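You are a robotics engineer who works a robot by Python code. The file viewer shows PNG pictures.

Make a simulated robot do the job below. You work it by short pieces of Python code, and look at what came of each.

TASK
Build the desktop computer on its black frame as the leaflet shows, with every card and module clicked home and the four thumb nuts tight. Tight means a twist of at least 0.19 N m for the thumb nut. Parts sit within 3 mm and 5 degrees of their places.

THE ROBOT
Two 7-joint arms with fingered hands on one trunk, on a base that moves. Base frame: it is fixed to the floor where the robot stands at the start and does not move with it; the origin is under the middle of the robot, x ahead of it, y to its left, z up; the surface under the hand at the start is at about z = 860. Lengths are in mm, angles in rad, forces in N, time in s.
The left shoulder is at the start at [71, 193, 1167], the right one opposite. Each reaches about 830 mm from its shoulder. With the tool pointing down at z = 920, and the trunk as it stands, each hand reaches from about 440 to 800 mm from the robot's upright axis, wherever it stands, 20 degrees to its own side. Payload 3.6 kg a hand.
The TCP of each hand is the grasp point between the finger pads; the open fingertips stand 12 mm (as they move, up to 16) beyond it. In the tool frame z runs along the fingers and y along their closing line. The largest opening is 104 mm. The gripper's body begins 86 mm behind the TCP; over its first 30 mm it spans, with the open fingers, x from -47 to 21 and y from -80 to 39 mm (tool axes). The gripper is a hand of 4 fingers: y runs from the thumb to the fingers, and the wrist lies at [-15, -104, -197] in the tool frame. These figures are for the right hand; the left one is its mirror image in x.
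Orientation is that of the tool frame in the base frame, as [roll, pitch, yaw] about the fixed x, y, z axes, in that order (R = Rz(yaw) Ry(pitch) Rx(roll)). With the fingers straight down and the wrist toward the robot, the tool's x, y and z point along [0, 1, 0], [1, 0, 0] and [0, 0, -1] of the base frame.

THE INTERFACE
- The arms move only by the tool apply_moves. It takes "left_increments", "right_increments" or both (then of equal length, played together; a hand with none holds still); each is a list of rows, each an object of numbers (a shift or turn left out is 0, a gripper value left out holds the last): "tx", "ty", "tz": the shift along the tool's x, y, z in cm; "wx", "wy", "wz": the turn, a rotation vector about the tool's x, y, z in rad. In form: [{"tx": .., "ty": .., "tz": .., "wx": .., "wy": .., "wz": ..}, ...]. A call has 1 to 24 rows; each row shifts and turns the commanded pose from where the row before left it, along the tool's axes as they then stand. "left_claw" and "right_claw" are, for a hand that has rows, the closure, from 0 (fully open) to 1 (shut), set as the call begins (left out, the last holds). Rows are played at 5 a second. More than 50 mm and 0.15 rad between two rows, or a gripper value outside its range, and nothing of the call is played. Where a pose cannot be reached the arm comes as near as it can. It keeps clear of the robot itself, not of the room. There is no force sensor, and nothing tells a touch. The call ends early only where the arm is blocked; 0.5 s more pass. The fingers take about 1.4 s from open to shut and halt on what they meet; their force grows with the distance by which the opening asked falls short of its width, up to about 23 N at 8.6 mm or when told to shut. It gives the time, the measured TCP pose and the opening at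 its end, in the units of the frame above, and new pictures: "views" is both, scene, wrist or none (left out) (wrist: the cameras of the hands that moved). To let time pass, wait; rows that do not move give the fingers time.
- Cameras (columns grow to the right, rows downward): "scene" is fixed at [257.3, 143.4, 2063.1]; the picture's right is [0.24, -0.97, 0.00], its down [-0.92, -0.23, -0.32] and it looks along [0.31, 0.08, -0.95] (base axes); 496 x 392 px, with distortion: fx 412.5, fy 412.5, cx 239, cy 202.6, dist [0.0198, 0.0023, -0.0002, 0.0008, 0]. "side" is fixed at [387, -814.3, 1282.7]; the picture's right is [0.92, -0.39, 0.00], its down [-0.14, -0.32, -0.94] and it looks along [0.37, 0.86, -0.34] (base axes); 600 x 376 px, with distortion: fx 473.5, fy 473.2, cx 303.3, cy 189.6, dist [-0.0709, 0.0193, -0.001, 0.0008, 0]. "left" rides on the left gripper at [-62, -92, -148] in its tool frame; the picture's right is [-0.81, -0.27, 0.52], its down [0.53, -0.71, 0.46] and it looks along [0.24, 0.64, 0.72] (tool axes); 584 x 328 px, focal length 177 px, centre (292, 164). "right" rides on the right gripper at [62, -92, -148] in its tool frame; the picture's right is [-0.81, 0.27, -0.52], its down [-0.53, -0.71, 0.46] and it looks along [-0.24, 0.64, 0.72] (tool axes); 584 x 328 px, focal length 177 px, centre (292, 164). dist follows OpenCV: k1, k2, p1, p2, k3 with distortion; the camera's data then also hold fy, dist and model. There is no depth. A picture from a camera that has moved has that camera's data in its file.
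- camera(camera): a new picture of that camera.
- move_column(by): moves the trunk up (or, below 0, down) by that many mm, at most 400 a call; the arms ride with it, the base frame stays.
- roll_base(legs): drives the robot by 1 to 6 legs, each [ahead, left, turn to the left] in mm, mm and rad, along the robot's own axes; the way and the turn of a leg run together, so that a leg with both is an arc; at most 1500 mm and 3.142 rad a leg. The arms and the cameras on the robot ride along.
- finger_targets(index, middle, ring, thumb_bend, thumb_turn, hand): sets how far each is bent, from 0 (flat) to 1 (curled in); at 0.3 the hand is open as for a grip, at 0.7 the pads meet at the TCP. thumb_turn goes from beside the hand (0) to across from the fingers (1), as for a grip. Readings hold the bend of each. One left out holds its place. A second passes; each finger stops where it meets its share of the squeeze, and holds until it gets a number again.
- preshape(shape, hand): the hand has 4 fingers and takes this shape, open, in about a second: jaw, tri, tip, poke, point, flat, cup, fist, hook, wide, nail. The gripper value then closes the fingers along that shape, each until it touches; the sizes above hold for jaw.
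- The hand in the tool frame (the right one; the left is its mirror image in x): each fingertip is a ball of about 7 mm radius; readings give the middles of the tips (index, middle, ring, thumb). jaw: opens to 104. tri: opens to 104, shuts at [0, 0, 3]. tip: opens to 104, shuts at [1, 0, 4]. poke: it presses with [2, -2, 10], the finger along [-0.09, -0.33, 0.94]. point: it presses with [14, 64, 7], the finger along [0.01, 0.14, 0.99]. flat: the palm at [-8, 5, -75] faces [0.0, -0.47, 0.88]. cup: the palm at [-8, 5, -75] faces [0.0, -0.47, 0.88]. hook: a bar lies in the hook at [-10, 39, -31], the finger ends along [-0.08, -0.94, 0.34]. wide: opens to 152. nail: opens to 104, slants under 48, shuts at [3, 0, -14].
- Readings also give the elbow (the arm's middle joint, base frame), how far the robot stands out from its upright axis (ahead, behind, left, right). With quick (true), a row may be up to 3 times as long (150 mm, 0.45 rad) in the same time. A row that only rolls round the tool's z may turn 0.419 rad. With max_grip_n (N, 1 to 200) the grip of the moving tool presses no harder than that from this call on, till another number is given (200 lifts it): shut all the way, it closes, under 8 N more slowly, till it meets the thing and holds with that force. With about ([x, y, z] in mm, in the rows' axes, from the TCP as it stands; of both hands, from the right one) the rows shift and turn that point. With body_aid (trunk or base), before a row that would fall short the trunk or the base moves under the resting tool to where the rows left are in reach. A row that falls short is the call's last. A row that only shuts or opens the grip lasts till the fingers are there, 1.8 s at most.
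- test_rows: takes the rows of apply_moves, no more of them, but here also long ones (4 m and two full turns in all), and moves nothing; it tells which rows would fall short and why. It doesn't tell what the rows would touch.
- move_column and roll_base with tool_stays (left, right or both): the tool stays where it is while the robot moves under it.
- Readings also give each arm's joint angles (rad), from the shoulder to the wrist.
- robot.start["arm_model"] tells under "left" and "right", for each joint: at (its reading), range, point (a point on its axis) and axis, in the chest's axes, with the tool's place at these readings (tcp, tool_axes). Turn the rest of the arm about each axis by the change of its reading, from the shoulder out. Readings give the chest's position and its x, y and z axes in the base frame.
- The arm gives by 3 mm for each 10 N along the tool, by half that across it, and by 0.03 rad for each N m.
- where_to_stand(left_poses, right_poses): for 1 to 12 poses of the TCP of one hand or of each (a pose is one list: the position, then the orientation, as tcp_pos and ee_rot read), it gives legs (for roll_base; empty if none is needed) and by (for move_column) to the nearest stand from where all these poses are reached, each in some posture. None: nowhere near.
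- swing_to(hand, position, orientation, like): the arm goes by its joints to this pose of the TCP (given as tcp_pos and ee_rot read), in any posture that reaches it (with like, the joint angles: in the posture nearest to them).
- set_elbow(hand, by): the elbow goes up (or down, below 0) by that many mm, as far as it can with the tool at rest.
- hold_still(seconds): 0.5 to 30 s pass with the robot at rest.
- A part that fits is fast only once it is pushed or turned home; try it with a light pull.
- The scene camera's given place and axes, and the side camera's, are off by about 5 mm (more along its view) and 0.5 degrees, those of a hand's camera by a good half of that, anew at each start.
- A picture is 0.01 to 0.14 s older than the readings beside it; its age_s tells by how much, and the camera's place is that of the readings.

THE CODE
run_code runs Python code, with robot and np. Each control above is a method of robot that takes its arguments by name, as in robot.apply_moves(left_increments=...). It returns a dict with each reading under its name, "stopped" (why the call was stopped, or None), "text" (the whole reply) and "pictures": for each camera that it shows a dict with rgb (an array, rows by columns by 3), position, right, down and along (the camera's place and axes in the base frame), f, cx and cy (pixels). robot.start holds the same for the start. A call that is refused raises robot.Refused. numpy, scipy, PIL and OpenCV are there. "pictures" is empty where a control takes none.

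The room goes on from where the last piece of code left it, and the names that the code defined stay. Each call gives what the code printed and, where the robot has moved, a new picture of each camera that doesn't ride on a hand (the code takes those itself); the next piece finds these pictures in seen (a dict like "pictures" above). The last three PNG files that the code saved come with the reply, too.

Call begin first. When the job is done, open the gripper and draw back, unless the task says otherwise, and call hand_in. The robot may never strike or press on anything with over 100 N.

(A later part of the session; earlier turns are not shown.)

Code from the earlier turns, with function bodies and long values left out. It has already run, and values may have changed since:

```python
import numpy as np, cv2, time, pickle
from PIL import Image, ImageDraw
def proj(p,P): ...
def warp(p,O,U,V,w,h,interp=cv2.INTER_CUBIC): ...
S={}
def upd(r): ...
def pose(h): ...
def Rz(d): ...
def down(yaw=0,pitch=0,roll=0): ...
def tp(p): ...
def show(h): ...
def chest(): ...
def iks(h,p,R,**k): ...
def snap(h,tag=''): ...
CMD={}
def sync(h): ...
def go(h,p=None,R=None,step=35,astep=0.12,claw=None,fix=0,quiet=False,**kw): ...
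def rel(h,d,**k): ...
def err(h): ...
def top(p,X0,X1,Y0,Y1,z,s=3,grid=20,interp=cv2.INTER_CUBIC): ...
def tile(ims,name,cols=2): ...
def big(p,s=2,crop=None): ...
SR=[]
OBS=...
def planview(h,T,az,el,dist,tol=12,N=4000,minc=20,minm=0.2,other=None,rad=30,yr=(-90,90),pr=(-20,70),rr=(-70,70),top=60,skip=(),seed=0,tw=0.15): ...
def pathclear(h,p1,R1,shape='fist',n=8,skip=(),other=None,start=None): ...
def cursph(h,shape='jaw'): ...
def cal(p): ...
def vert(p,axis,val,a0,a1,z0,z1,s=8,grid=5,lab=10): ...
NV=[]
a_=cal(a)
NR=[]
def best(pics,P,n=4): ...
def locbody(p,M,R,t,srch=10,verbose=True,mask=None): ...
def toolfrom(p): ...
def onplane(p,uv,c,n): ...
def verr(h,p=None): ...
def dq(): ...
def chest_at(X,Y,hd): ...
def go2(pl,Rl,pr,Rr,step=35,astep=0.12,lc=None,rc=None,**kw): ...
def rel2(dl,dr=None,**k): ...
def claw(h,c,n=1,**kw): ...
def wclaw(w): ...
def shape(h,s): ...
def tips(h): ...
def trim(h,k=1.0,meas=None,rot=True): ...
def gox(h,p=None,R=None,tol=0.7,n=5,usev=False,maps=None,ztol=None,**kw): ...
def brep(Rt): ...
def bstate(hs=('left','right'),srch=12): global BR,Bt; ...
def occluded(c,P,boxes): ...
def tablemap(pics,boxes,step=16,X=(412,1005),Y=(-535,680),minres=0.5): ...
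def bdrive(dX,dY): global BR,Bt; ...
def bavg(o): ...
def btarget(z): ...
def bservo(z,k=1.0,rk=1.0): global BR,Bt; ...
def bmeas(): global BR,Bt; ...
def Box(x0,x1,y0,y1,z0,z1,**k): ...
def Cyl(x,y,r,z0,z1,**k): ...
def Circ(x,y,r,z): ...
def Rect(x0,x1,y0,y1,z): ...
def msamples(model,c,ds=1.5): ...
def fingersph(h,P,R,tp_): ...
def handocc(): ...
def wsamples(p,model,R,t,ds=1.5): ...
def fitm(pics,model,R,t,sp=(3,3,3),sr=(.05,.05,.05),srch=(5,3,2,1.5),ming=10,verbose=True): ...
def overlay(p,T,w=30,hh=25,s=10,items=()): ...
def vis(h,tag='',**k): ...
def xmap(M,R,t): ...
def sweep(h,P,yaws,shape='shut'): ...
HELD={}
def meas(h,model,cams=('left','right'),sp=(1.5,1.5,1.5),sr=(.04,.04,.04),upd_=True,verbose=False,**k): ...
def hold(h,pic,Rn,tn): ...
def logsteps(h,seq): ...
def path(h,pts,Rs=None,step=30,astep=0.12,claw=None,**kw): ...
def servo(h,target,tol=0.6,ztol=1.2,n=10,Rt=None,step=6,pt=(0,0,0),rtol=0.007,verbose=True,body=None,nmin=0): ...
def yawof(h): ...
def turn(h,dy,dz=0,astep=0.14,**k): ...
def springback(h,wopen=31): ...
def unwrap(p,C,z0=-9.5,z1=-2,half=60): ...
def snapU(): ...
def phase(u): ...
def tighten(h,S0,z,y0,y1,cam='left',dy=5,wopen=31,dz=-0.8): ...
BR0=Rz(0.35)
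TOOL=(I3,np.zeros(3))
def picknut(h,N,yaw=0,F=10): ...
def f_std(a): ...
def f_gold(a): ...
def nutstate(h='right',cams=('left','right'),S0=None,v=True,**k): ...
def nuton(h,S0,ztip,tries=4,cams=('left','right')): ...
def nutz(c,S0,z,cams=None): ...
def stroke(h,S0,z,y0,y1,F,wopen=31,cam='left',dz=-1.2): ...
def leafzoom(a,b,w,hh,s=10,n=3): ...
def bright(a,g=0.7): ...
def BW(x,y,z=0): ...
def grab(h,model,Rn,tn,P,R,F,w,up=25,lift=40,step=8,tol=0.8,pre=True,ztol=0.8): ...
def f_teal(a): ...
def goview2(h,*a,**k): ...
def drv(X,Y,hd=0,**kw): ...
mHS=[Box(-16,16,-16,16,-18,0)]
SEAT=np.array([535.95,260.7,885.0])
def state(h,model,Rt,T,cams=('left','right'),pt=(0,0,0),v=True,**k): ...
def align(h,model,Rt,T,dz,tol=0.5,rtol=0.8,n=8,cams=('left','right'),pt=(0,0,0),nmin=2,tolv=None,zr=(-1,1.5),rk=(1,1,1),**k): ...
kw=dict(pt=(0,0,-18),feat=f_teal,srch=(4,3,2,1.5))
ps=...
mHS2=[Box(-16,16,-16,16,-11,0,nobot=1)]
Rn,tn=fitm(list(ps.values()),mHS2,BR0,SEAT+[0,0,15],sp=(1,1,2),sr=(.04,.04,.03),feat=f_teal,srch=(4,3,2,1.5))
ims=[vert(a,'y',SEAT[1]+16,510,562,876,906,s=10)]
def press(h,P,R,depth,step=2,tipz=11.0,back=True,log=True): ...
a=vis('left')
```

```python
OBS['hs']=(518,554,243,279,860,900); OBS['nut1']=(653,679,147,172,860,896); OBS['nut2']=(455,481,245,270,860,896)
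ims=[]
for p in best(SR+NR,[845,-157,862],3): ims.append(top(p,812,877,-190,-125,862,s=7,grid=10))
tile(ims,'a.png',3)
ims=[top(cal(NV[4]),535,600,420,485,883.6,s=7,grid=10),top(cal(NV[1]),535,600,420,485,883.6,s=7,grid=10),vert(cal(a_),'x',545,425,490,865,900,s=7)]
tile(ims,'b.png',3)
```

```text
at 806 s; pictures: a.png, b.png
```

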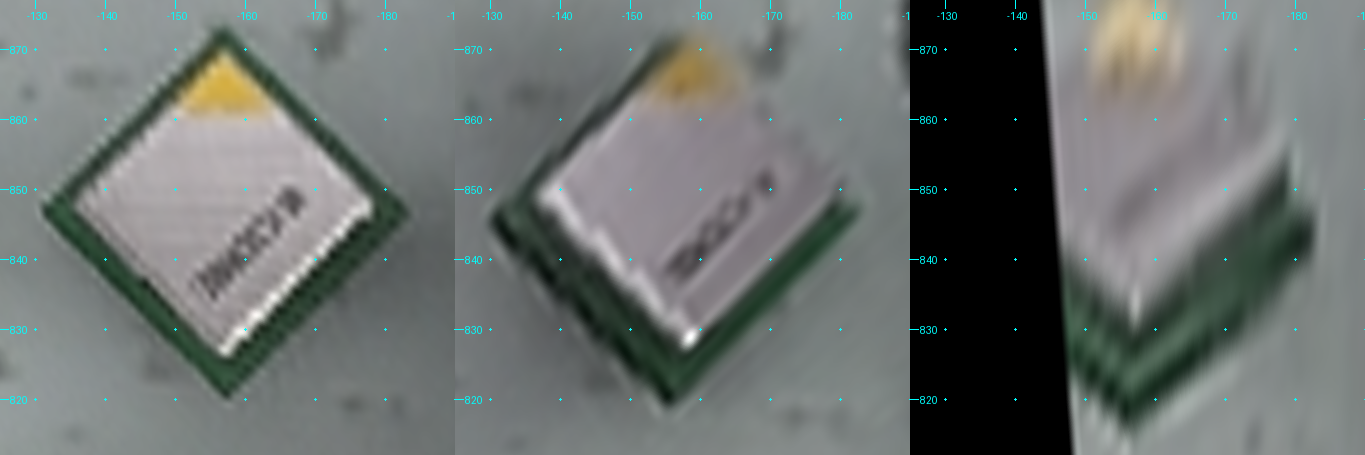

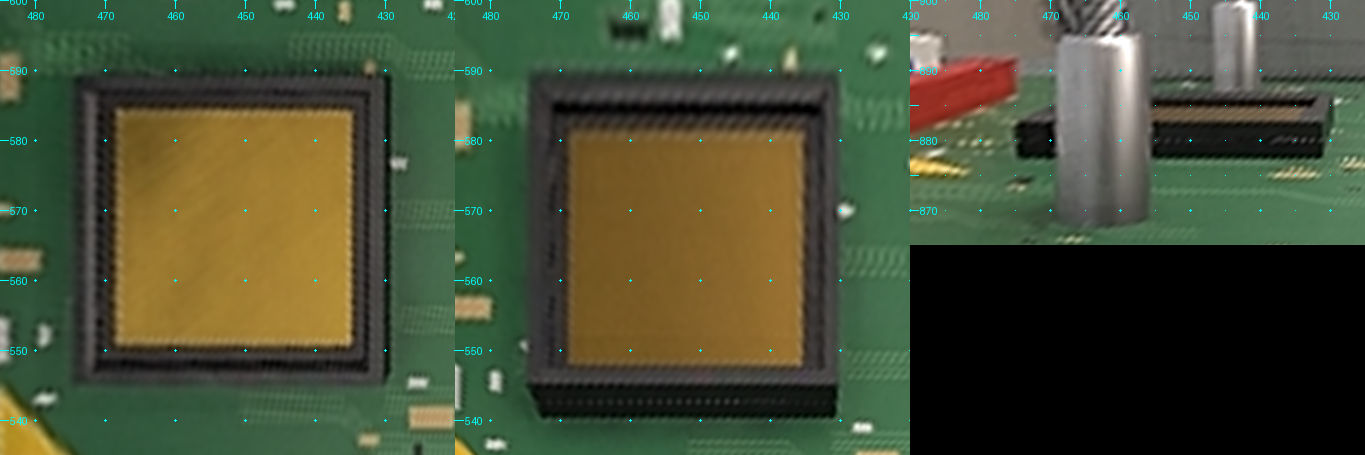

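```python
g=cal(SR[3]); g2=cal(SR[2])
tile([top(g,710,920,-290,-200,965,s=3.3,grid=10),top(g2,710,920,-290,-200,965,s=3.3,grid=10),top(cal(SR[8]),710,920,-290,-200,965,s=3.3,grid=10),top(g2,800,1010,-80,10,940,s=3.3,grid=10),top(cal(SR[1]),800,1010,-80,10,940,s=3.3,grid=10)],'a.png',5)
tile([vert(cal(NR[0]),'y',-232,710,920,850,980,s=4,grid=10,lab=20),vert(cal(SR[4]),'y',-258,710,920,850,980,s=4,grid=10,lab=20)],'b.png')
```

```text
at 806 s; pictures: a.png, b.png
```

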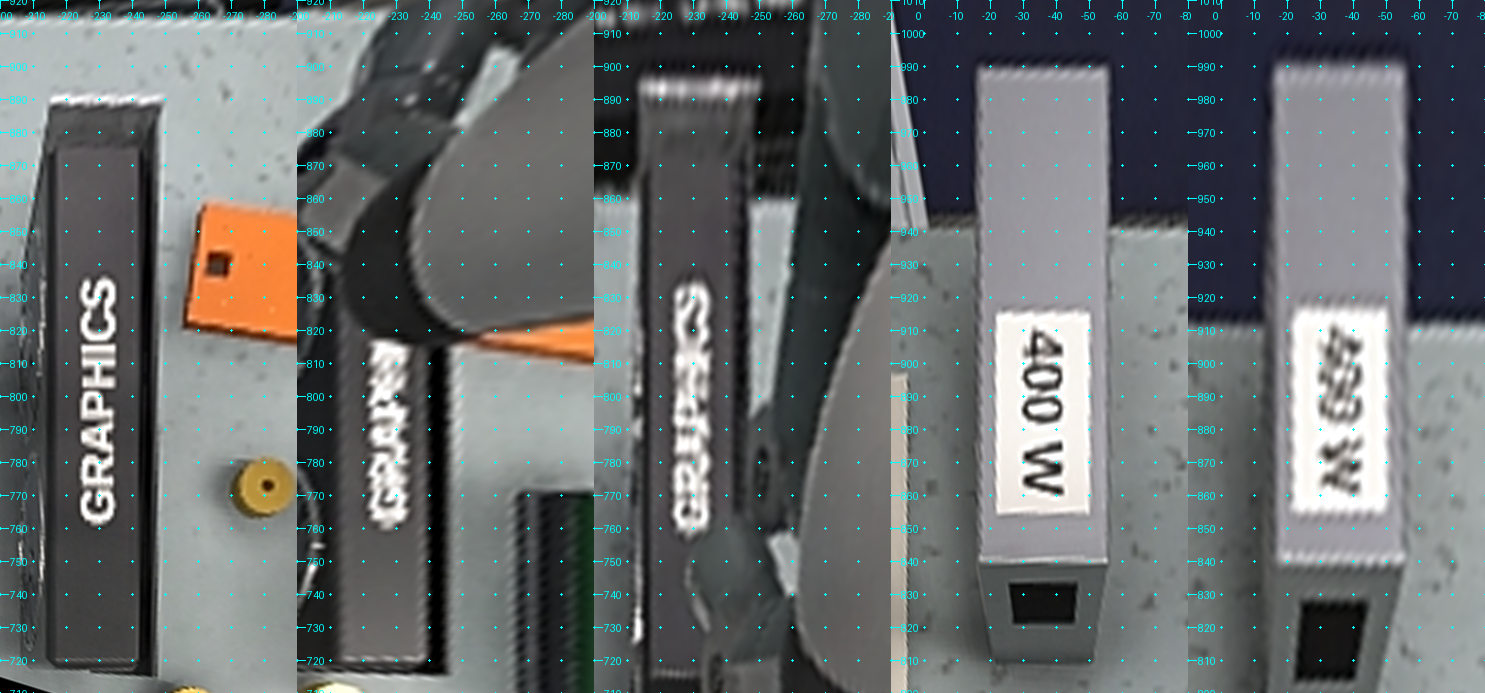

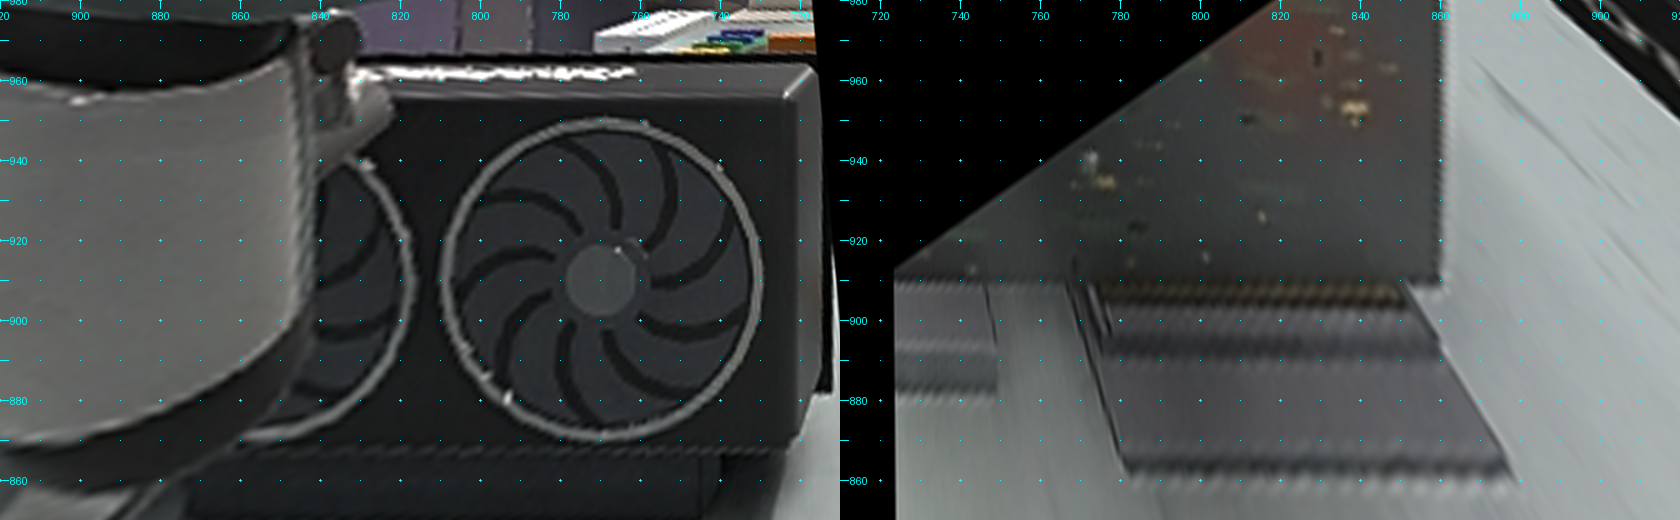

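```python
OBS['gpu']=(716,884,-248,-212,860,972); OBS['psu']=(838,992,-57,-15,860,941)
rel('left',[-30,40,90],quiet=True); go('left',[560,480,1170],down(-10,15,0),quiet=True)
go('right',[600,60,1150],down(20),quiet=True)
drv(110,-60,0); upd(robot.move_column(by=-100)); sync('left'); sync('right'); show('left'); show('right'); print(chest()[0],S['stands out'])
shape('right','nail')
for w in (56,50,47,44,41,38,34):
    claw('right',wclaw(w)); print(w,S['right_width'],S['right_fingertips'][0],S['right_fingertips'][3])
print(iks('right',[846.5,-157,856],down(45)))
```

```text
base [104.7 -54.9   0.2]
left pos [ 643.4  178.8 1071. ] ypr [-15.4  15.1   0.1] w 0.1 q [1.26, 0.925, -0.278, 2.131, 0.988, -1.485, 0.426] elb [ 336.  377. 1044.] t 816.7
right pos [ 643.9 -246.5 1048.1] ypr [14.3  0.1  0.2] w 7.9 q [1.676, 0.892, -0.796, 1.981, 1.108, -1.573, 0.618] elb [ 382. -481. 1106.] t 816.7
[ 161.00254653  -56.70731884 1176.1       ] [590.0, 260.0, 516.0, 500.0]
56 56.6 [0.1, 33.9, -7.0] [0.1, -34.6, -9.2]
50 50.6 [0.9, 31.1, -12.1] [1.5, -32.0, -13.1]
47 45.9 [1.0, 28.9, -13.8] [1.1, -29.8, -14.0]
44 42.4 [1.0, 27.5, -13.5] [1.8, -29.3, -14.8]
41 42.4 [0.5, 27.7, -14.1] [1.3, -28.7, -14.6]
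38 36.9 [2.2, 26.0, -14.2] [1.2, -26.7, -15.1]
34 33.6 [2.0, 23.4, -14.0] [0.9, -24.4, -14.9]
ep 18.1 er 0.010 marg 0.00 q [ 1.86 -0.01 -0.97  0.03  1.48 -0.96 -0.97] elb [ 487. -223. 1119.] wr [ 767. -237. 1049.]
at 824 s; pictures: scene, side
```

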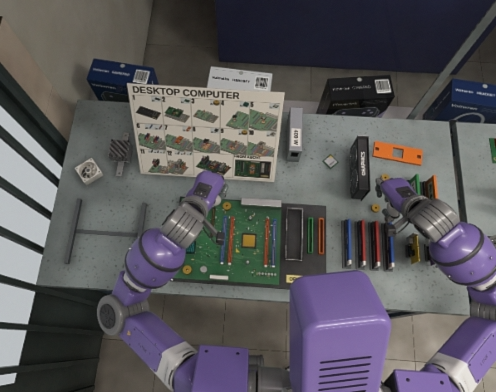

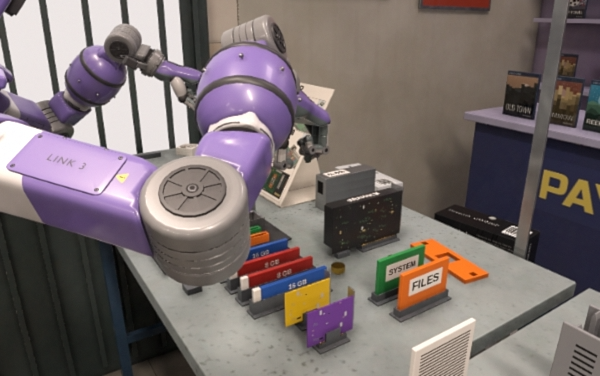

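```python
print(pathclear('left',[480,170,1020],down(-115,0,10)))
go('left',[480,170,1020],down(-115,0,10),quiet=True); show('left')
a=cal(snap('left')); tile([big(a,1.5),vert(a,'y',-55,-300,500,0,1300,s=0.45,grid=50,lab=100)],'a.png')
```

```text
((133.2, 'post1'), np.float64(0.38), np.float64(0.0))
left pos [ 479.2  170.7 1017.7] ypr [-115.    -0.1   10. ] w 0.1 q [1.168, 1.077, -0.272, 2.068, 2.009, -1.759, -1.147] elb [ 299.  407. 1063.] t 827.6
at 828 s; pictures: scene, side, a.png
```

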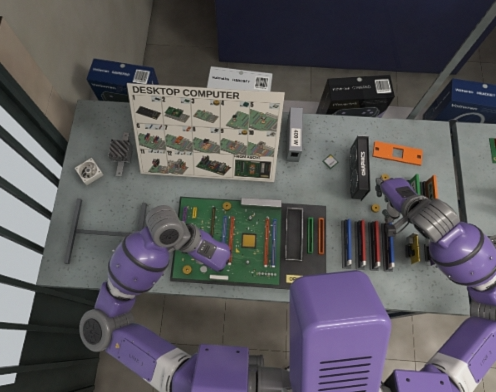

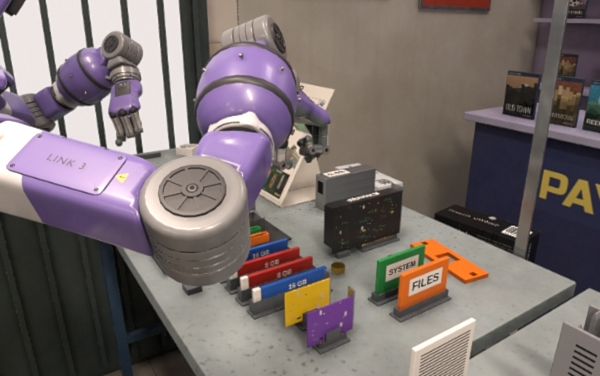

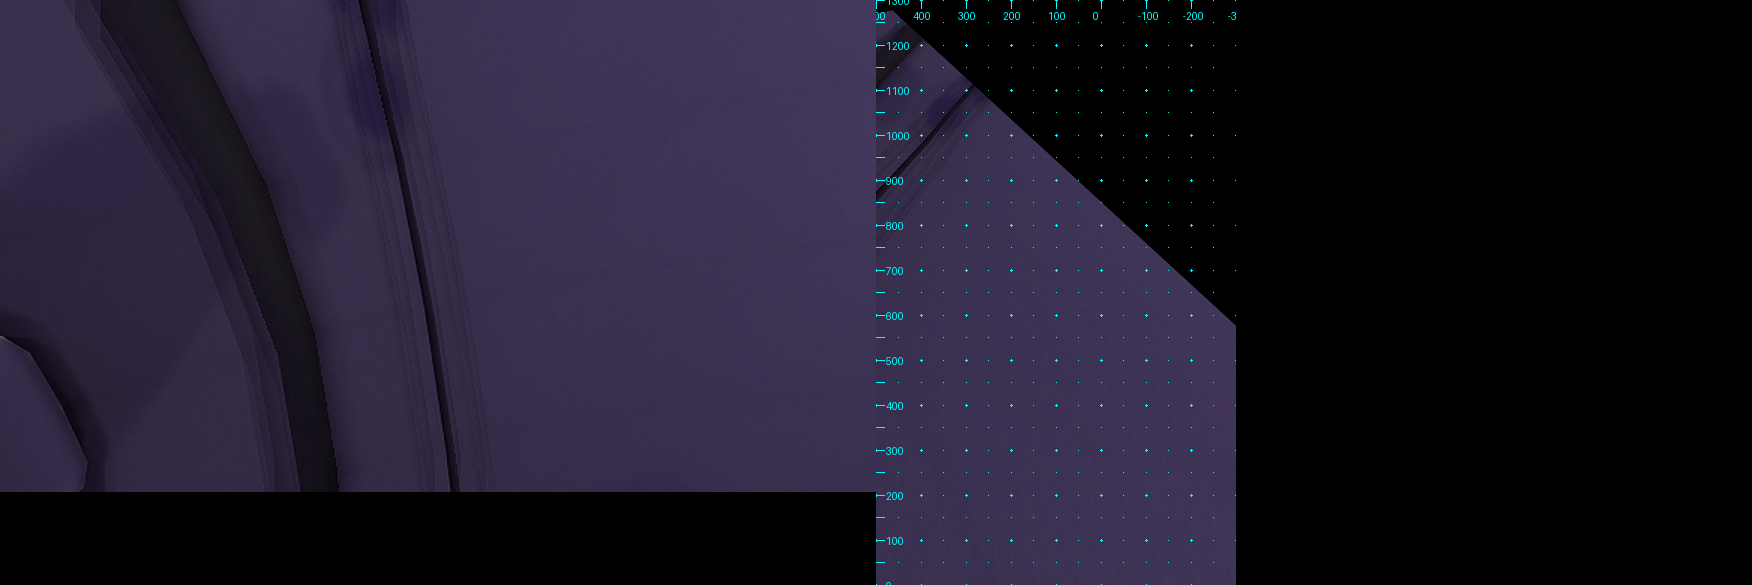

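```python
go('left',[560,200,1020],down(-60,0,10),quiet=True); show('left')
a=cal(snap('left')); tile([big(a,1.5),vert(a,'y',-55,-300,500,0,1100,s=0.45,grid=50,lab=100)],'a.png')
```

```text
left pos [ 558.2  199.2 1018.2] ypr [-60.1   0.3  10. ] w 0.1 q [1.101, 1.185, -0.248, 2.115, 1.573, -1.4, -0.403] elb [ 274.  422. 1082.] t 829.7
at 830 s; pictures: scene, side, a.png
```

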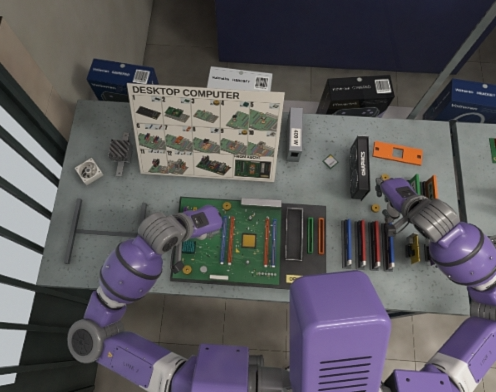

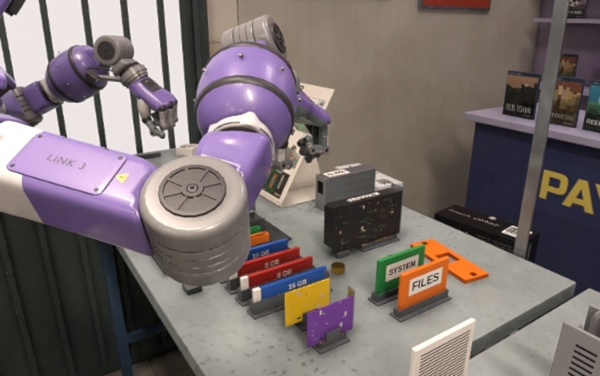

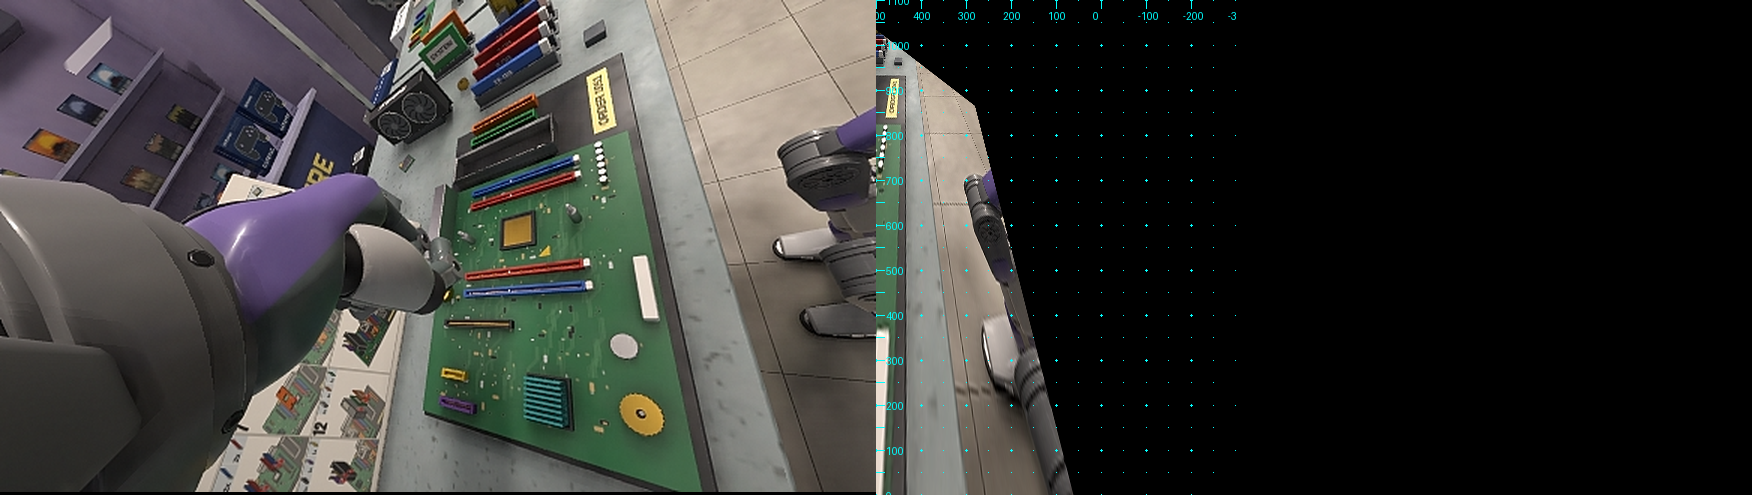

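```python
go('left',[500,330,1080],down(-10,10,0),quiet=True)
go('right',[600,-200,1060],down(30),quiet=True)
drv(190,-55,0); print(S['clock']); print(iks('right',[846.5,-157,856],down(45)))
claw('right',wclaw(46))
print(pathclear('right',[846.5,-157,1000],down(45),shape='shut'))
go('right',[846.5,-157,1000],down(45.5),quiet=True); go('right',[846.5,-157,890],quiet=True,step=20); trim('right'); show('right')
mCPU=[Box(-18.75,18.75,-18.75,18.75,0,2),Box(-15.2,15.2,-15.2,15.2,2,4.5,nobot=1)]
p=vis('right',verbose=True); old=[dict(cal(q),occ=[]) for q in best(SR+NR,[845,-157,862],2)]
Rc0=Rz(0.5-135)
R_,t_=fitm([p]+old,mCPU,Rc0,[846.5,-157.2,860],sp=(2,2,.01),sr=(0,0,.05),srch=(3,2,1.5))
tile([big(p,1.2)]+[overlay(q,t_,34,28,7,[(mCPU,R_,t_)]) for q in [p]+old],'a.png',2)
```

```text
base [193.2 -58.2  -0.1]
834.9
ep 0.0 er 0.000 marg 0.85 q [ 1.55  0.45 -0.97  1.18  1.17 -1.07 -0.28] elb [ 524. -368. 1034.] wr [ 783. -241. 1053.]
((40.1, 'gpu'), np.float64(0.46), np.float64(0.0))
right pos [ 847.2 -157.2  892.3] ypr [45.7  0.1 -0.1] w 45.9 q [1.587, 0.456, -0.922, 1.211, 1.175, -1.15, -0.269] elb [ 527. -369. 1046.] t 839.1
loc n 40 / 47 med 0.18 d [-0.8 -0.2 -0.1 -1.9 -0.8  0. ]
fit [ 846.82 -157.05  860.  ] rot [-134.9    0.     0. ] n [200, 242, 229] inl 0.84
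at 839 s; pictures: scene, side, a.png
```

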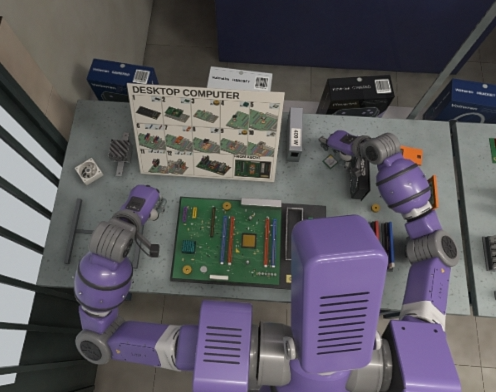

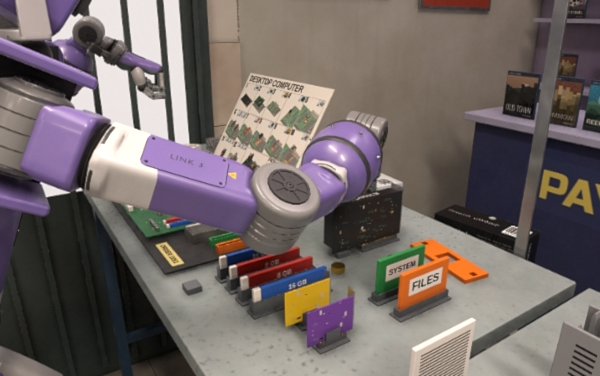

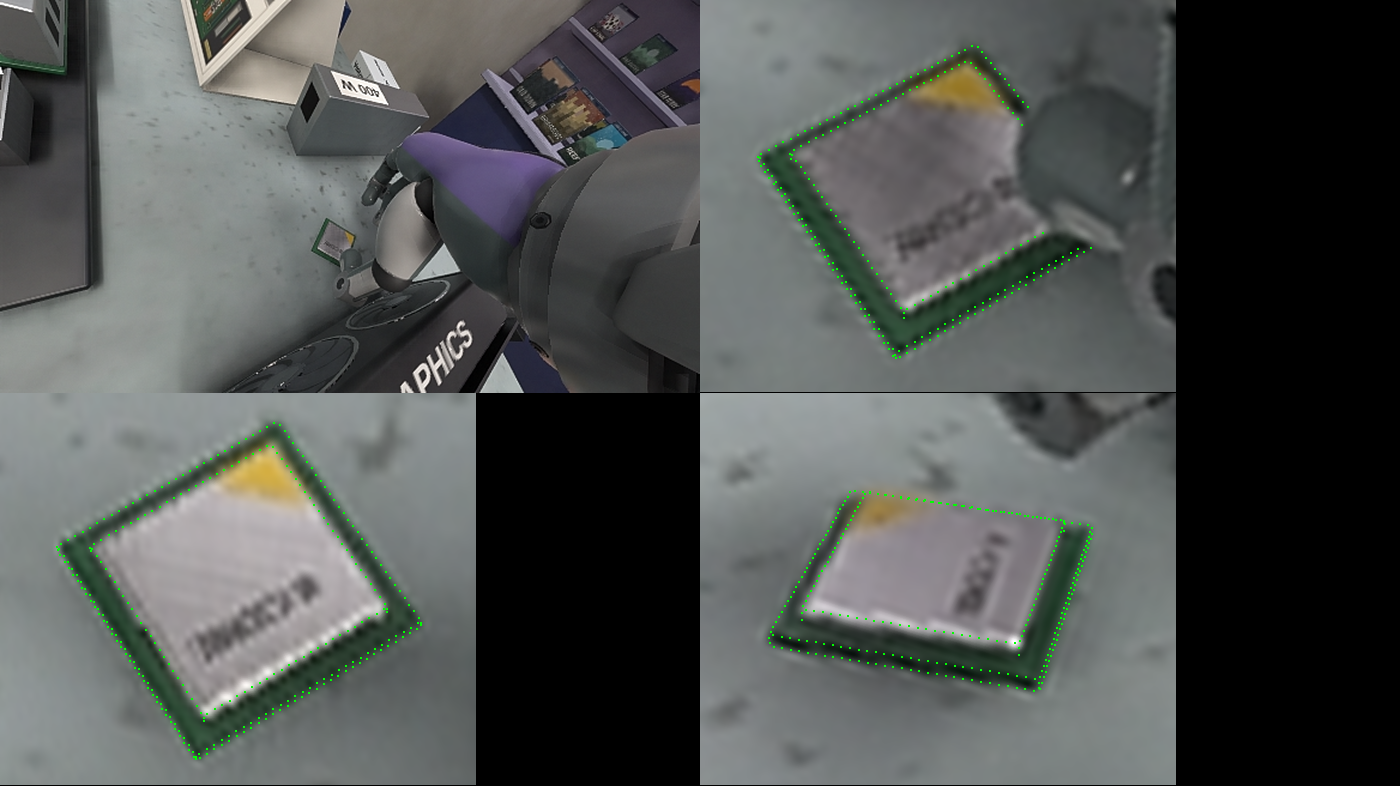

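```python
go('right',[840,-150,990],quiet=True); go('right',[846,-153,960],down(0),quiet=True)
r=upd(robot.set_elbow(hand='right',by=70)); sync('right'); show('right')
shape('right','tri'); claw('right',wclaw(8),max_grip_n=10); print(S['right_fingertips'])
go('right',[846.8,-155.5,890],down(0),step=15,quiet=True); trim('right'); servo('right',[846.8,-155.5,880],body=TOOL,Rt=down(0),tol=1.2,n=3)
z0=CMD['right'][0][2]-880
for z in (877,875,873.5):
    go('right',np.r_[CMD['right'][0][:2],z+z0],quiet=True); print(z,pose('right')[0].round(1))
rel('right',[-10,10,0],step=3,quiet=True); p=vis('right')
R2,t2=fitm([p],mCPU,R_,t_+[-9,9,0],sp=(4,4,.01),sr=(0,0,.08))
overlay(p,t2,45,35,7,[(mCPU,R2,t2)]).save('a.png'); show('right')
```

```text
right pos [ 845.2 -152.1  960.1] ypr [-0.   0.1 -0.1] w 45.9 q [1.946, 0.517, -1.412, 1.471, 0.925, -1.281, 0.993] elb [ 545. -381. 1133.] t 843.2
[[8.6, 11.2, 3.9], [-8.7, 11.4, 3.4], [-25.5, -7.3, -55.3], [0.7, -12.3, 3.1]]
servo 4 [ 2.1 -2.2 -0.7] [-0.5  0.3  1.1] [-1.   1.6  0.8] rot [ 6.  3. -2.]
877 [ 848.4 -155.7  877. ]
875 [ 846.4 -154.7  876.9]
873.5 [ 846.7 -154.4  876.7]
fit [ 843.76 -150.91  860.  ] rot [-135.5    0.     0. ] n [37] inl 0.57
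right pos [ 837.9 -146.7  876.5] ypr [-0.3  0.   0.3] w 7.1 q [1.805, 0.501, -1.461, 1.452, 0.792, -1.168, 1.072] elb [ 541. -377. 1094.] t 853.0
at 853 s; pictures: scene, side, a.png
```

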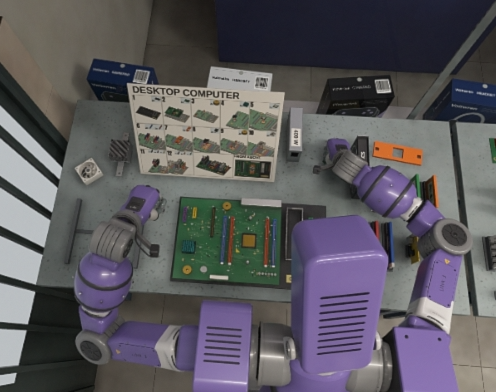

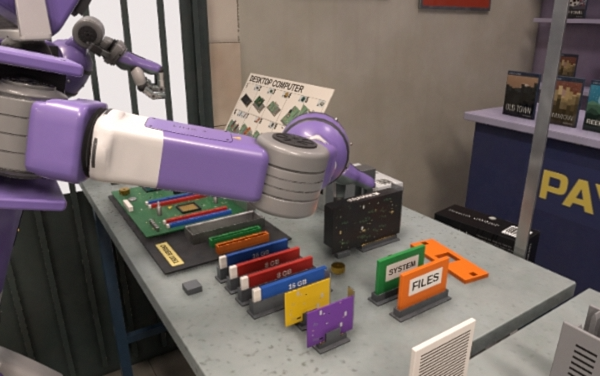

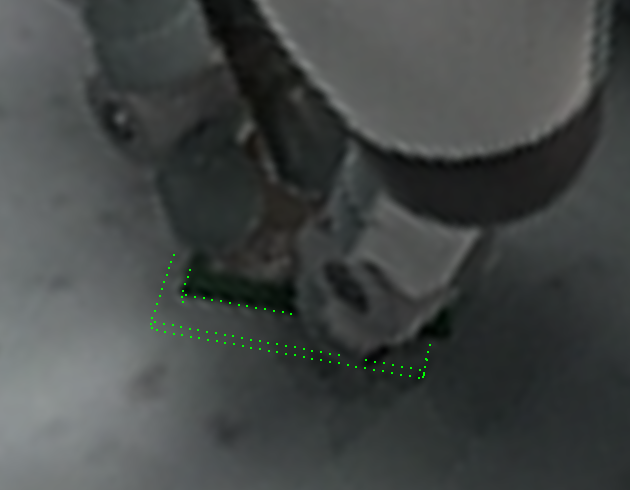

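```python
rel('right',[0,0,30],step=8,quiet=True); claw('right',wclaw(60)); p=vis('right')
R2,t2=fitm([p],mCPU,R_,t_,sp=(4,4,.01),sr=(0,0,.08)); ims=[overlay(p,t2,34,28,7,[(mCPU,R2,t2)])]
go('right',[835,-140,1000],quiet=True); shape('right','nail'); claw('right',wclaw(46))
print(iks('right',[846.5,-157,856],down(-45)))
go('right',[848,-153,990],down(-44.9),quiet=True); trim('right'); show('right')
oth=cursph('right','shut')
v=planview('left',[850,-190,1060],165,5,(200,420),rad=70,other=oth,minc=25,N=15000,tol=15,yr=(-120,60))
tile(ims,'a.png')
```

```text
fit [ 846.16 -156.37  860.  ] rot [-134.9    0.     0. ] n [187] inl 0.67
ep 0.0 er 0.000 marg 0.45 q [ 1.83  0.25 -1.54  1.17  0.73 -1.56  1.74] elb [ 565. -303. 1091.] wr [ 762.  -94. 1053.]
right pos [ 849.7 -154.6  990.8] ypr [-45.1  -0.4   0.2] w 45.6 q [2.042, 0.264, -1.426, 1.213, 0.852, -1.754, 1.625] elb [ 574. -307. 1159.] t 860.9
view left res 0.87 [692. -90. 929.] [-46.3  -1.9  -1.9] q [ 1.46  0.38 -0.93  1.89  0.9  -1.48  0.36] clear (32.9, 'other')
at 861 s; pictures: scene, side, a.png
```

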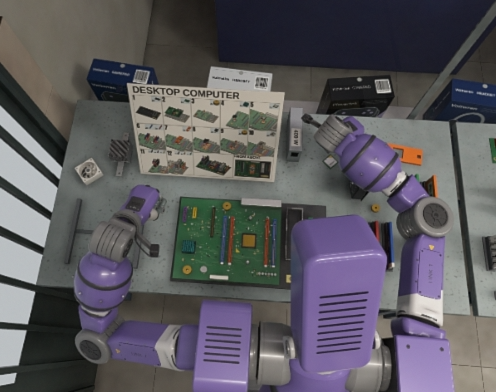

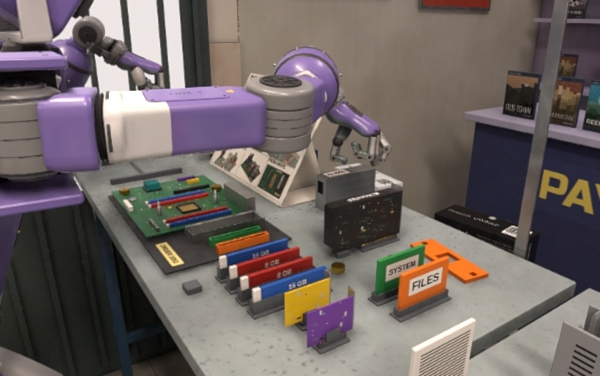

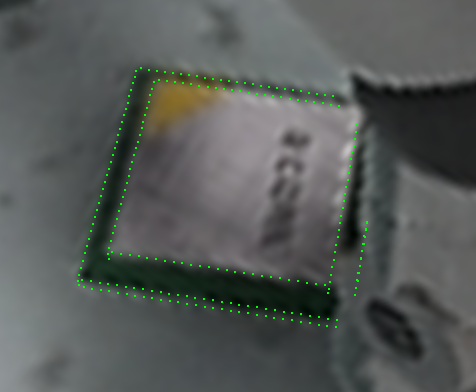

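```python
go('right',[800,-150,1030],down(5),quiet=True); P,R=pose('right'); q=tp(robot.camera(camera='side')['pictures']['side'])
u=R@np.array([-.707,.707,0]); print(u,(P-q['position'])/np.linalg.norm(P-q['position']))
s=5; im=Image.fromarray(warp(q,P-80*u+[0,0,150],u/s,[0,0,-1/s],160*s,160*s)); d=ImageDraw.Draw(im)
for x in(0,50,57): d.line([(80+x)*s,0,(80+x)*s,800],fill='cyan' if x<57 else 'red')
d.line([0,(150-109)*s,800,(150-109)*s],fill='red')
for t in np.array(S['right_fingertips']):
    W=P+R@t; a=proj(q,W); n=np.cross(u,[0,0,1]); X=onplane(q,a,P,n); x=((X-P)@u+80)*s;y=(150-(X-P)[2])*s; d.ellipse([x-35,y-35,x+35,y+35],outline='yellow')
im.save('a.png')
```

```text
[ 0.76779777 -0.64045428  0.00170199] [ 0.59474923  0.75823997 -0.26710577]
at 863 s; pictures: scene, side, a.png
```

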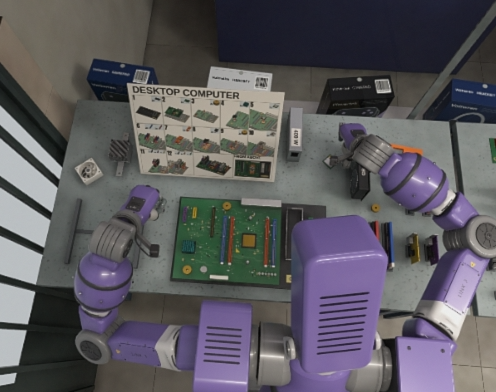

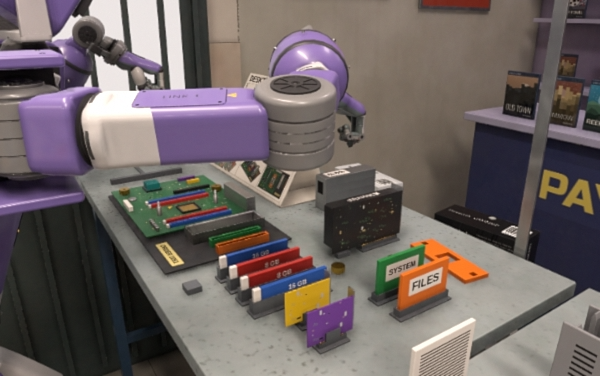

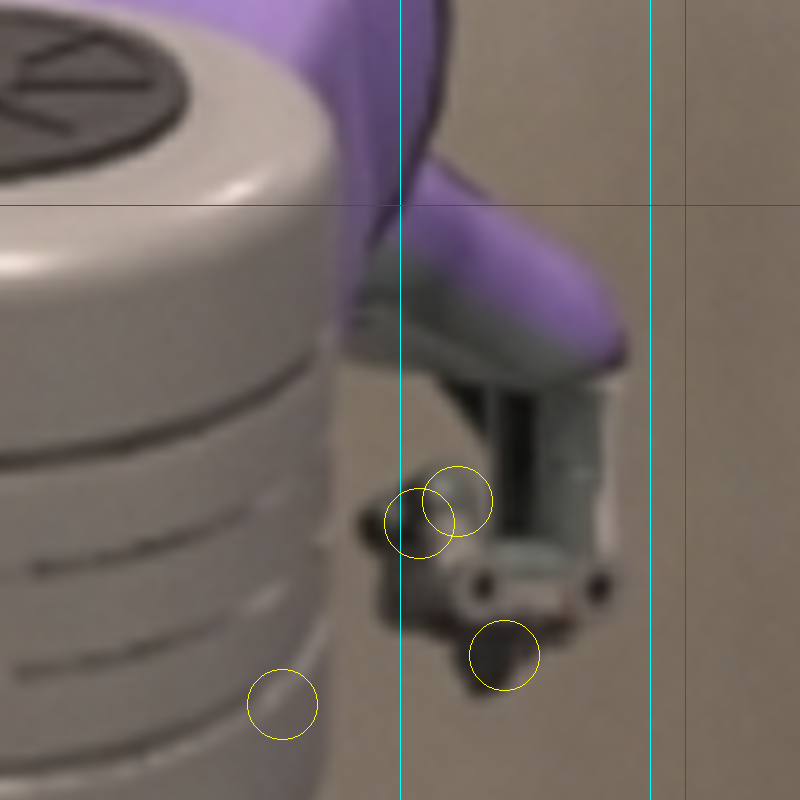

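```python
Rg=down(-44.9); Cc=np.array([846.5,-156.7,860]); Pg=Cc-Rg@np.array([1.2,-0.4,0])
go('right',Pg+[0,4,130],Rg,quiet=True); trim('right'); go('right',Pg+[0,2,60],Rg,step=15,quiet=True); trim('right',.6); go('right',Pg+[0,0,15],Rg,step=10,quiet=True); trim('right',.6)
p=vis('right',verbose=True); R2,t2=fitm([p],mCPU,R_,Cc,sp=(1.5,1.5,.01),sr=(0,0,.03),srch=(3,2,1.5)); ims=[overlay(p,t2,38,30,7,[(mCPU,R2,t2)])]
Pg=t2-Rg@np.array([1.2,-0.4,0]); p=servo('right',Pg+[0,0,-0.5],body=TOOL,Rt=Rg,tol=0.9,n=5,nmin=2)
for i in range(3):
    rel('right',[0,0,-2.2],quiet=True); print(pose('right')[0].round(1),err('right')[:3],S['right_fingertips'][0],S['right_fingertips'][3])
p=vis('right'); ims.append(overlay(p,t2,38,30,7,[(mCPU,R2,t2)])); tile(ims,'a.png')
```

```text
loc n 38 / 40 med 0.1 d [-0.4 -1.3 -0.5  0.   0.   1.4]
fit [ 846.95 -156.63  860.  ] rot [-134.8    0.     0. ] n [175] inl 0.78
servo 6 [-0.5 -0.8  0.7] [ 1.8  0.7 -0.8] [ 0.7  0.1 -2.6] rot [ 4. 10. -6.]
[ 847.3 -158.7  856.3] [ 1.8 -0.5 -0.1] [0.8, 30.2, -13.4] [1.3, -30.3, -14.6]
[ 846.3 -158.5  854. ] [ 0.8 -0.3 -0.2] [0.8, 30.2, -13.4] [1.3, -30.3, -14.6]
[ 846.4 -157.6  852.9] [0.9 0.6 0.9] [0.8, 30.2, -13.4] [0.8, -30.0, -15.4]
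at 873 s; pictures: scene, side, a.png
```

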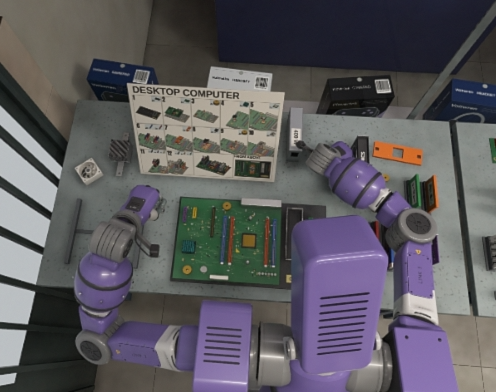

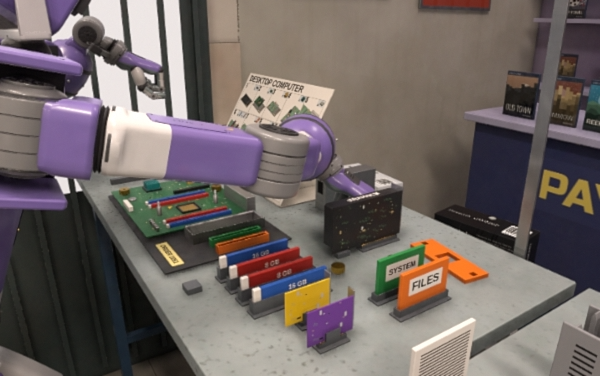

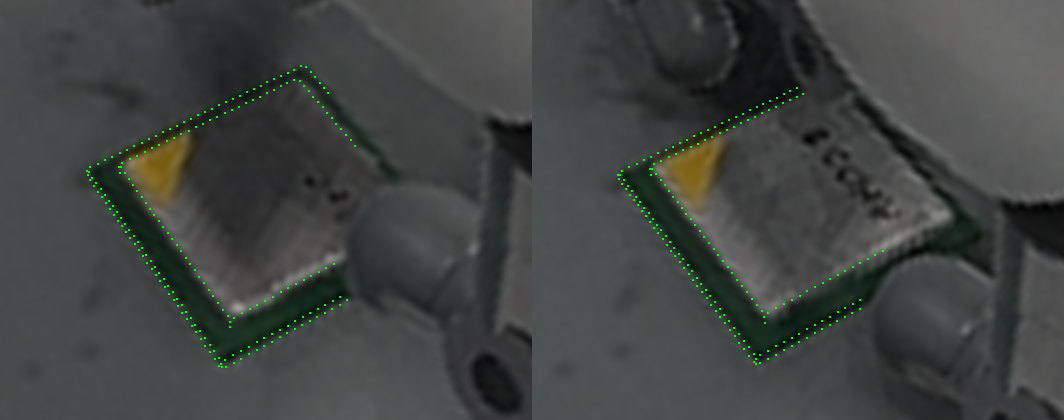

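```python
rel('right',[0,0,-1.5],quiet=True); print(pose('right')[0].round(1),err('right')[:3])
claw('right',1,max_grip_n=5); upd(robot.hold_still(seconds=0.7)); print(S['right_width'],S['right_fingertips'][0],S['right_fingertips'][3],pose('right')[0].round(1))
p=vis('right'); R3,t3=fitm([p],mCPU,R2,t2,sp=(2,2,.01),sr=(0,0,.05)); ims=[overlay(p,t3,38,30,7,[(mCPU,R3,t3)])]; hold('right',p,R3,t3); print(HELD['right'][1].round(1))
rel('right',[0,0,24],step=8,quiet=True); Rn,tn,ps=meas('right',mCPU,['right'],sp=(1,1,1),sr=(.05,.05,.03),verbose=True); print(HELD['right'][1].round(1),S['right_width'],S['right_fingertips'][0],S['right_fingertips'][3])
ims.append(overlay(ps['right'],tn,38,30,7,[(mCPU,Rn,tn)])); tile(ims,'a.png')
```

```text
[ 846.5 -157.8  853. ] [1.  0.4 2.5]
32.9 [1.9, 22.9, -13.5] [1.9, -25.4, -15.3] [ 845.6 -158.6  853.3]
fit [ 847.19 -156.73  860.  ] rot [-134.1   -0.     0. ] n [135] inl 0.67
[ 1.2 -0.4 -6.8]
fit [ 846.01 -155.24  880.85] rot [-133.5   -1.6   -0.9] n [127] inl 0.54
[ 1.  -0.5 -6.7] 31.0 [1.7, 22.0, -12.7] [1.9, -25.4, -15.3]
at 876 s; pictures: scene, side, a.png
```

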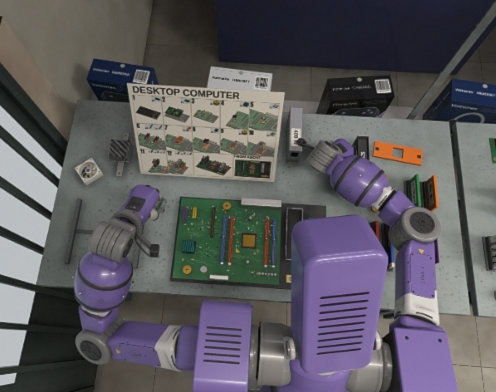

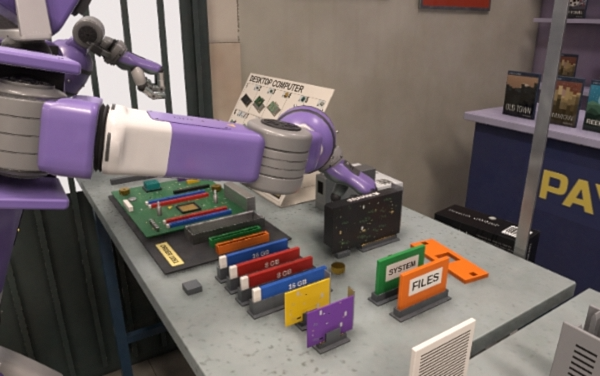

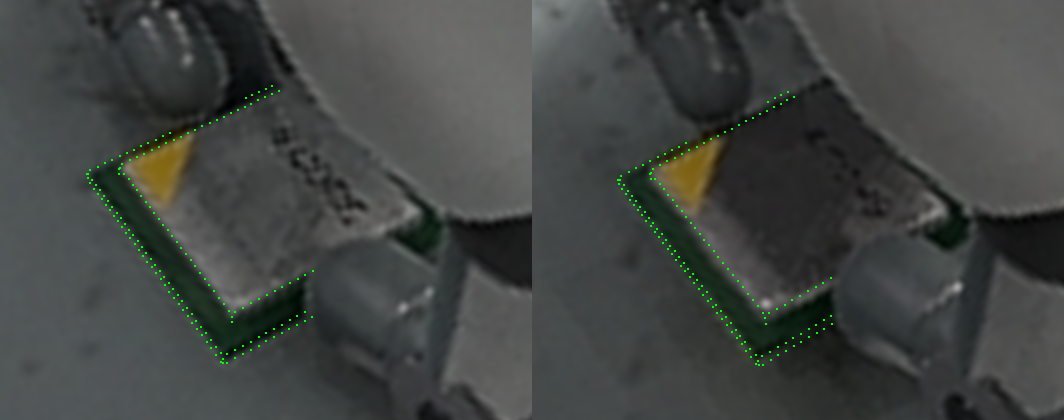

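```python
go('right',[800,-110,900],step=10,quiet=True); go('right',[770,-80,960],down(0),step=12,astep=0.08,quiet=True); print(S['right_width'])
go('left',[560,300,1080],quiet=True)
drv(90,10,0); print(S['right_width'])
SOCK=BW(567.4,452.4,5.2); print(SOCK)
go('right',[600,60,960],down(90),step=15,astep=0.08,quiet=True); trim('right'); go('right',SOCK+[0,0,30],down(90.35),step=10,quiet=True); trim('right',.7); show('right')
oth=sweep('right',SOCK,(90,))
p=goview2('left',SOCK+[0,0,5],150,30,(130,260),rad=38,other=oth,minc=25,N=15000,tol=20,yr=(-120,60))
Rn,tn,ps=meas('right',mCPU,sp=(1.5,1.5,1.5),sr=(.05,.05,.05),verbose=True); print(HELD['right'][1].round(1))
mSOCK=[Box(-22.1,22.1,-22.1,22.1,-5.2,0),Rect(-16.9,16.9,-16.9,16.9,-2.3)]
Rs,ts=fitm(list(ps.values()),mSOCK,BR0,SOCK,sp=(1,1,.5),sr=(0,0,0),srch=(2,1.5))
tile([overlay(ps[c],SOCK+[0,0,18],44,38,6.5,[(mCPU,Rn,tn),(mSOCK,Rs,ts)]) for c in('left','right')],'a.png')
```

```text
30.9
base [93.2 15.3 -0.3]
30.9
[566.93977746  87.24431826 884.9       ]
right pos [567.6  87.2 914. ] ypr [90.7 -0.4 -0.1] w 30.9 q [1.826, 0.382, -1.424, 1.606, 1.616, -1.044, -0.454] elb [ 452. -275. 1101.] t 889.7
view left res 1.61 [611. 203. 930.] [ 20.8  44.7 -24.4] q [ 0.31  0.16 -0.01  2.3  -0.09 -0.65  0.53] clear (25.8, 'hs')
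clock: 893.5
left_tcp_pos: [565.9, 307.9, 1177.6]
left_ee_rot: [2.313, 0.295, 1.8]
left_width: 0.1
left_shape: fist
left_bend: [1.0, 1.0, 1.0, 0.85, 0.85]
left_fingertips: [[-5.0, -4.6, -58.0], [10.2, -7.5, -57.7], [25.5, -8.6, -62.7], [-19.1, 17.6, -18.2]]
left_joint angles: [-0.07, 2.039, 0.723, 2.512, 0.328, -1.203, 2.101]
left_elbow: [176.7, 512.7, 1290.7]
left hand out of reach, approached as
fit [568.62  85.38 921.5 ] rot [ 0.7 -0.8 -0.5] n [101] inl 0.63
[-2.4 -1.1 -7.3]
fit [566.6   87.14 884.86] rot [0.3 0.  0. ] n [140] inl 0.72
at 894 s; pictures: scene, side, a.png
```

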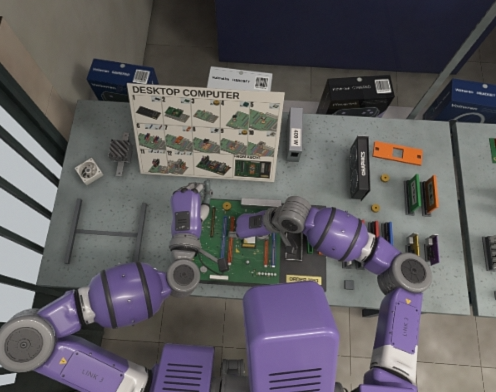

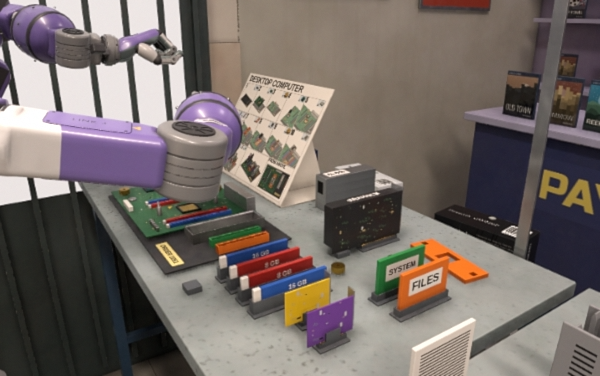

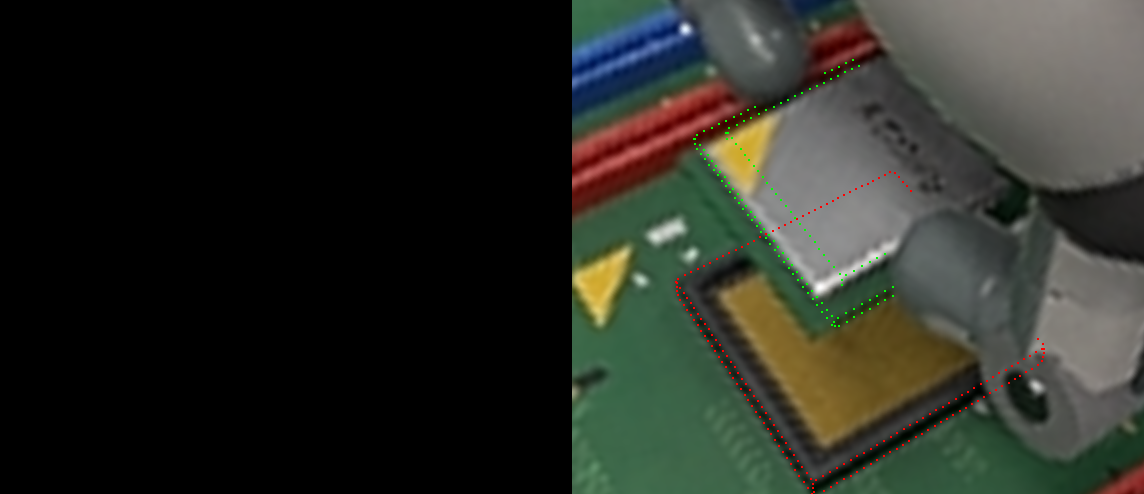

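```python
go('left',[640,330,1080],down(-20,25,10),quiet=True); trim('left'); show('left')
p=goview2('left',SOCK+[0,0,5],110,25,(130,280),rad=38,other=oth,minc=28,N=15000,tol=20,yr=(-120,60),minm=0.4); show('left')
mLID=[Box(-15.2,15.2,-15.2,15.2,2,4.5,nobot=1)]
HELD['right']=(HELD['right'][0],np.array([1.0,-0.5,-6.7]))
Rn,tn,ps=meas('right',mLID,sp=(1,1,1),sr=(.04,.04,.03),srch=(2,1.5,1.5),verbose=True); print(HELD['right'][1].round(1))
Rs,ts=fitm(list(ps.values()),mSOCK,BR0,SOCK,sp=(1,1,.5),sr=(0,0,0),srch=(2,1.5))
tile([overlay(ps[c],SOCK+[0,0,18],44,38,6.5,[(mCPU,Rn,tn),(mSOCK,Rs,ts)]) for c in('left','right')],'a.png')
```

```text
left pos [ 639.7  330.1 1079.2] ypr [-20.   24.9  10. ] w 0.1 q [0.311, 1.888, 0.141, 2.089, 1.005, -0.44, 0.761] elb [ 206.  499. 1263.] t 895.2
view left res 1.47 [650. 226. 916.] [-32.2  36.   14.5] q [-0.7   2.09  0.52  2.08 -0.67 -0.72  2.15] clear (29.1, 'board')
left pos [652.  228.3 916.5] ypr [-31.8  36.1  14.4] w 0.1 q [-0.892, 1.965, 0.794, 2.082, -0.585, -0.625, 1.946] elb [ 304.  482. 1171.] t 897.0
fit [565.29  85.5  920.24] rot [ 1.5 -2.5 -0.1] n [57, 49] inl 0.58
[ 1.4 -1.7 -6.1]
fit [566.63  87.19 884.84] rot [ 0.3 -0.   0. ] n [181, 138] inl 0.75
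at 897 s; pictures: scene, side, a.png
```

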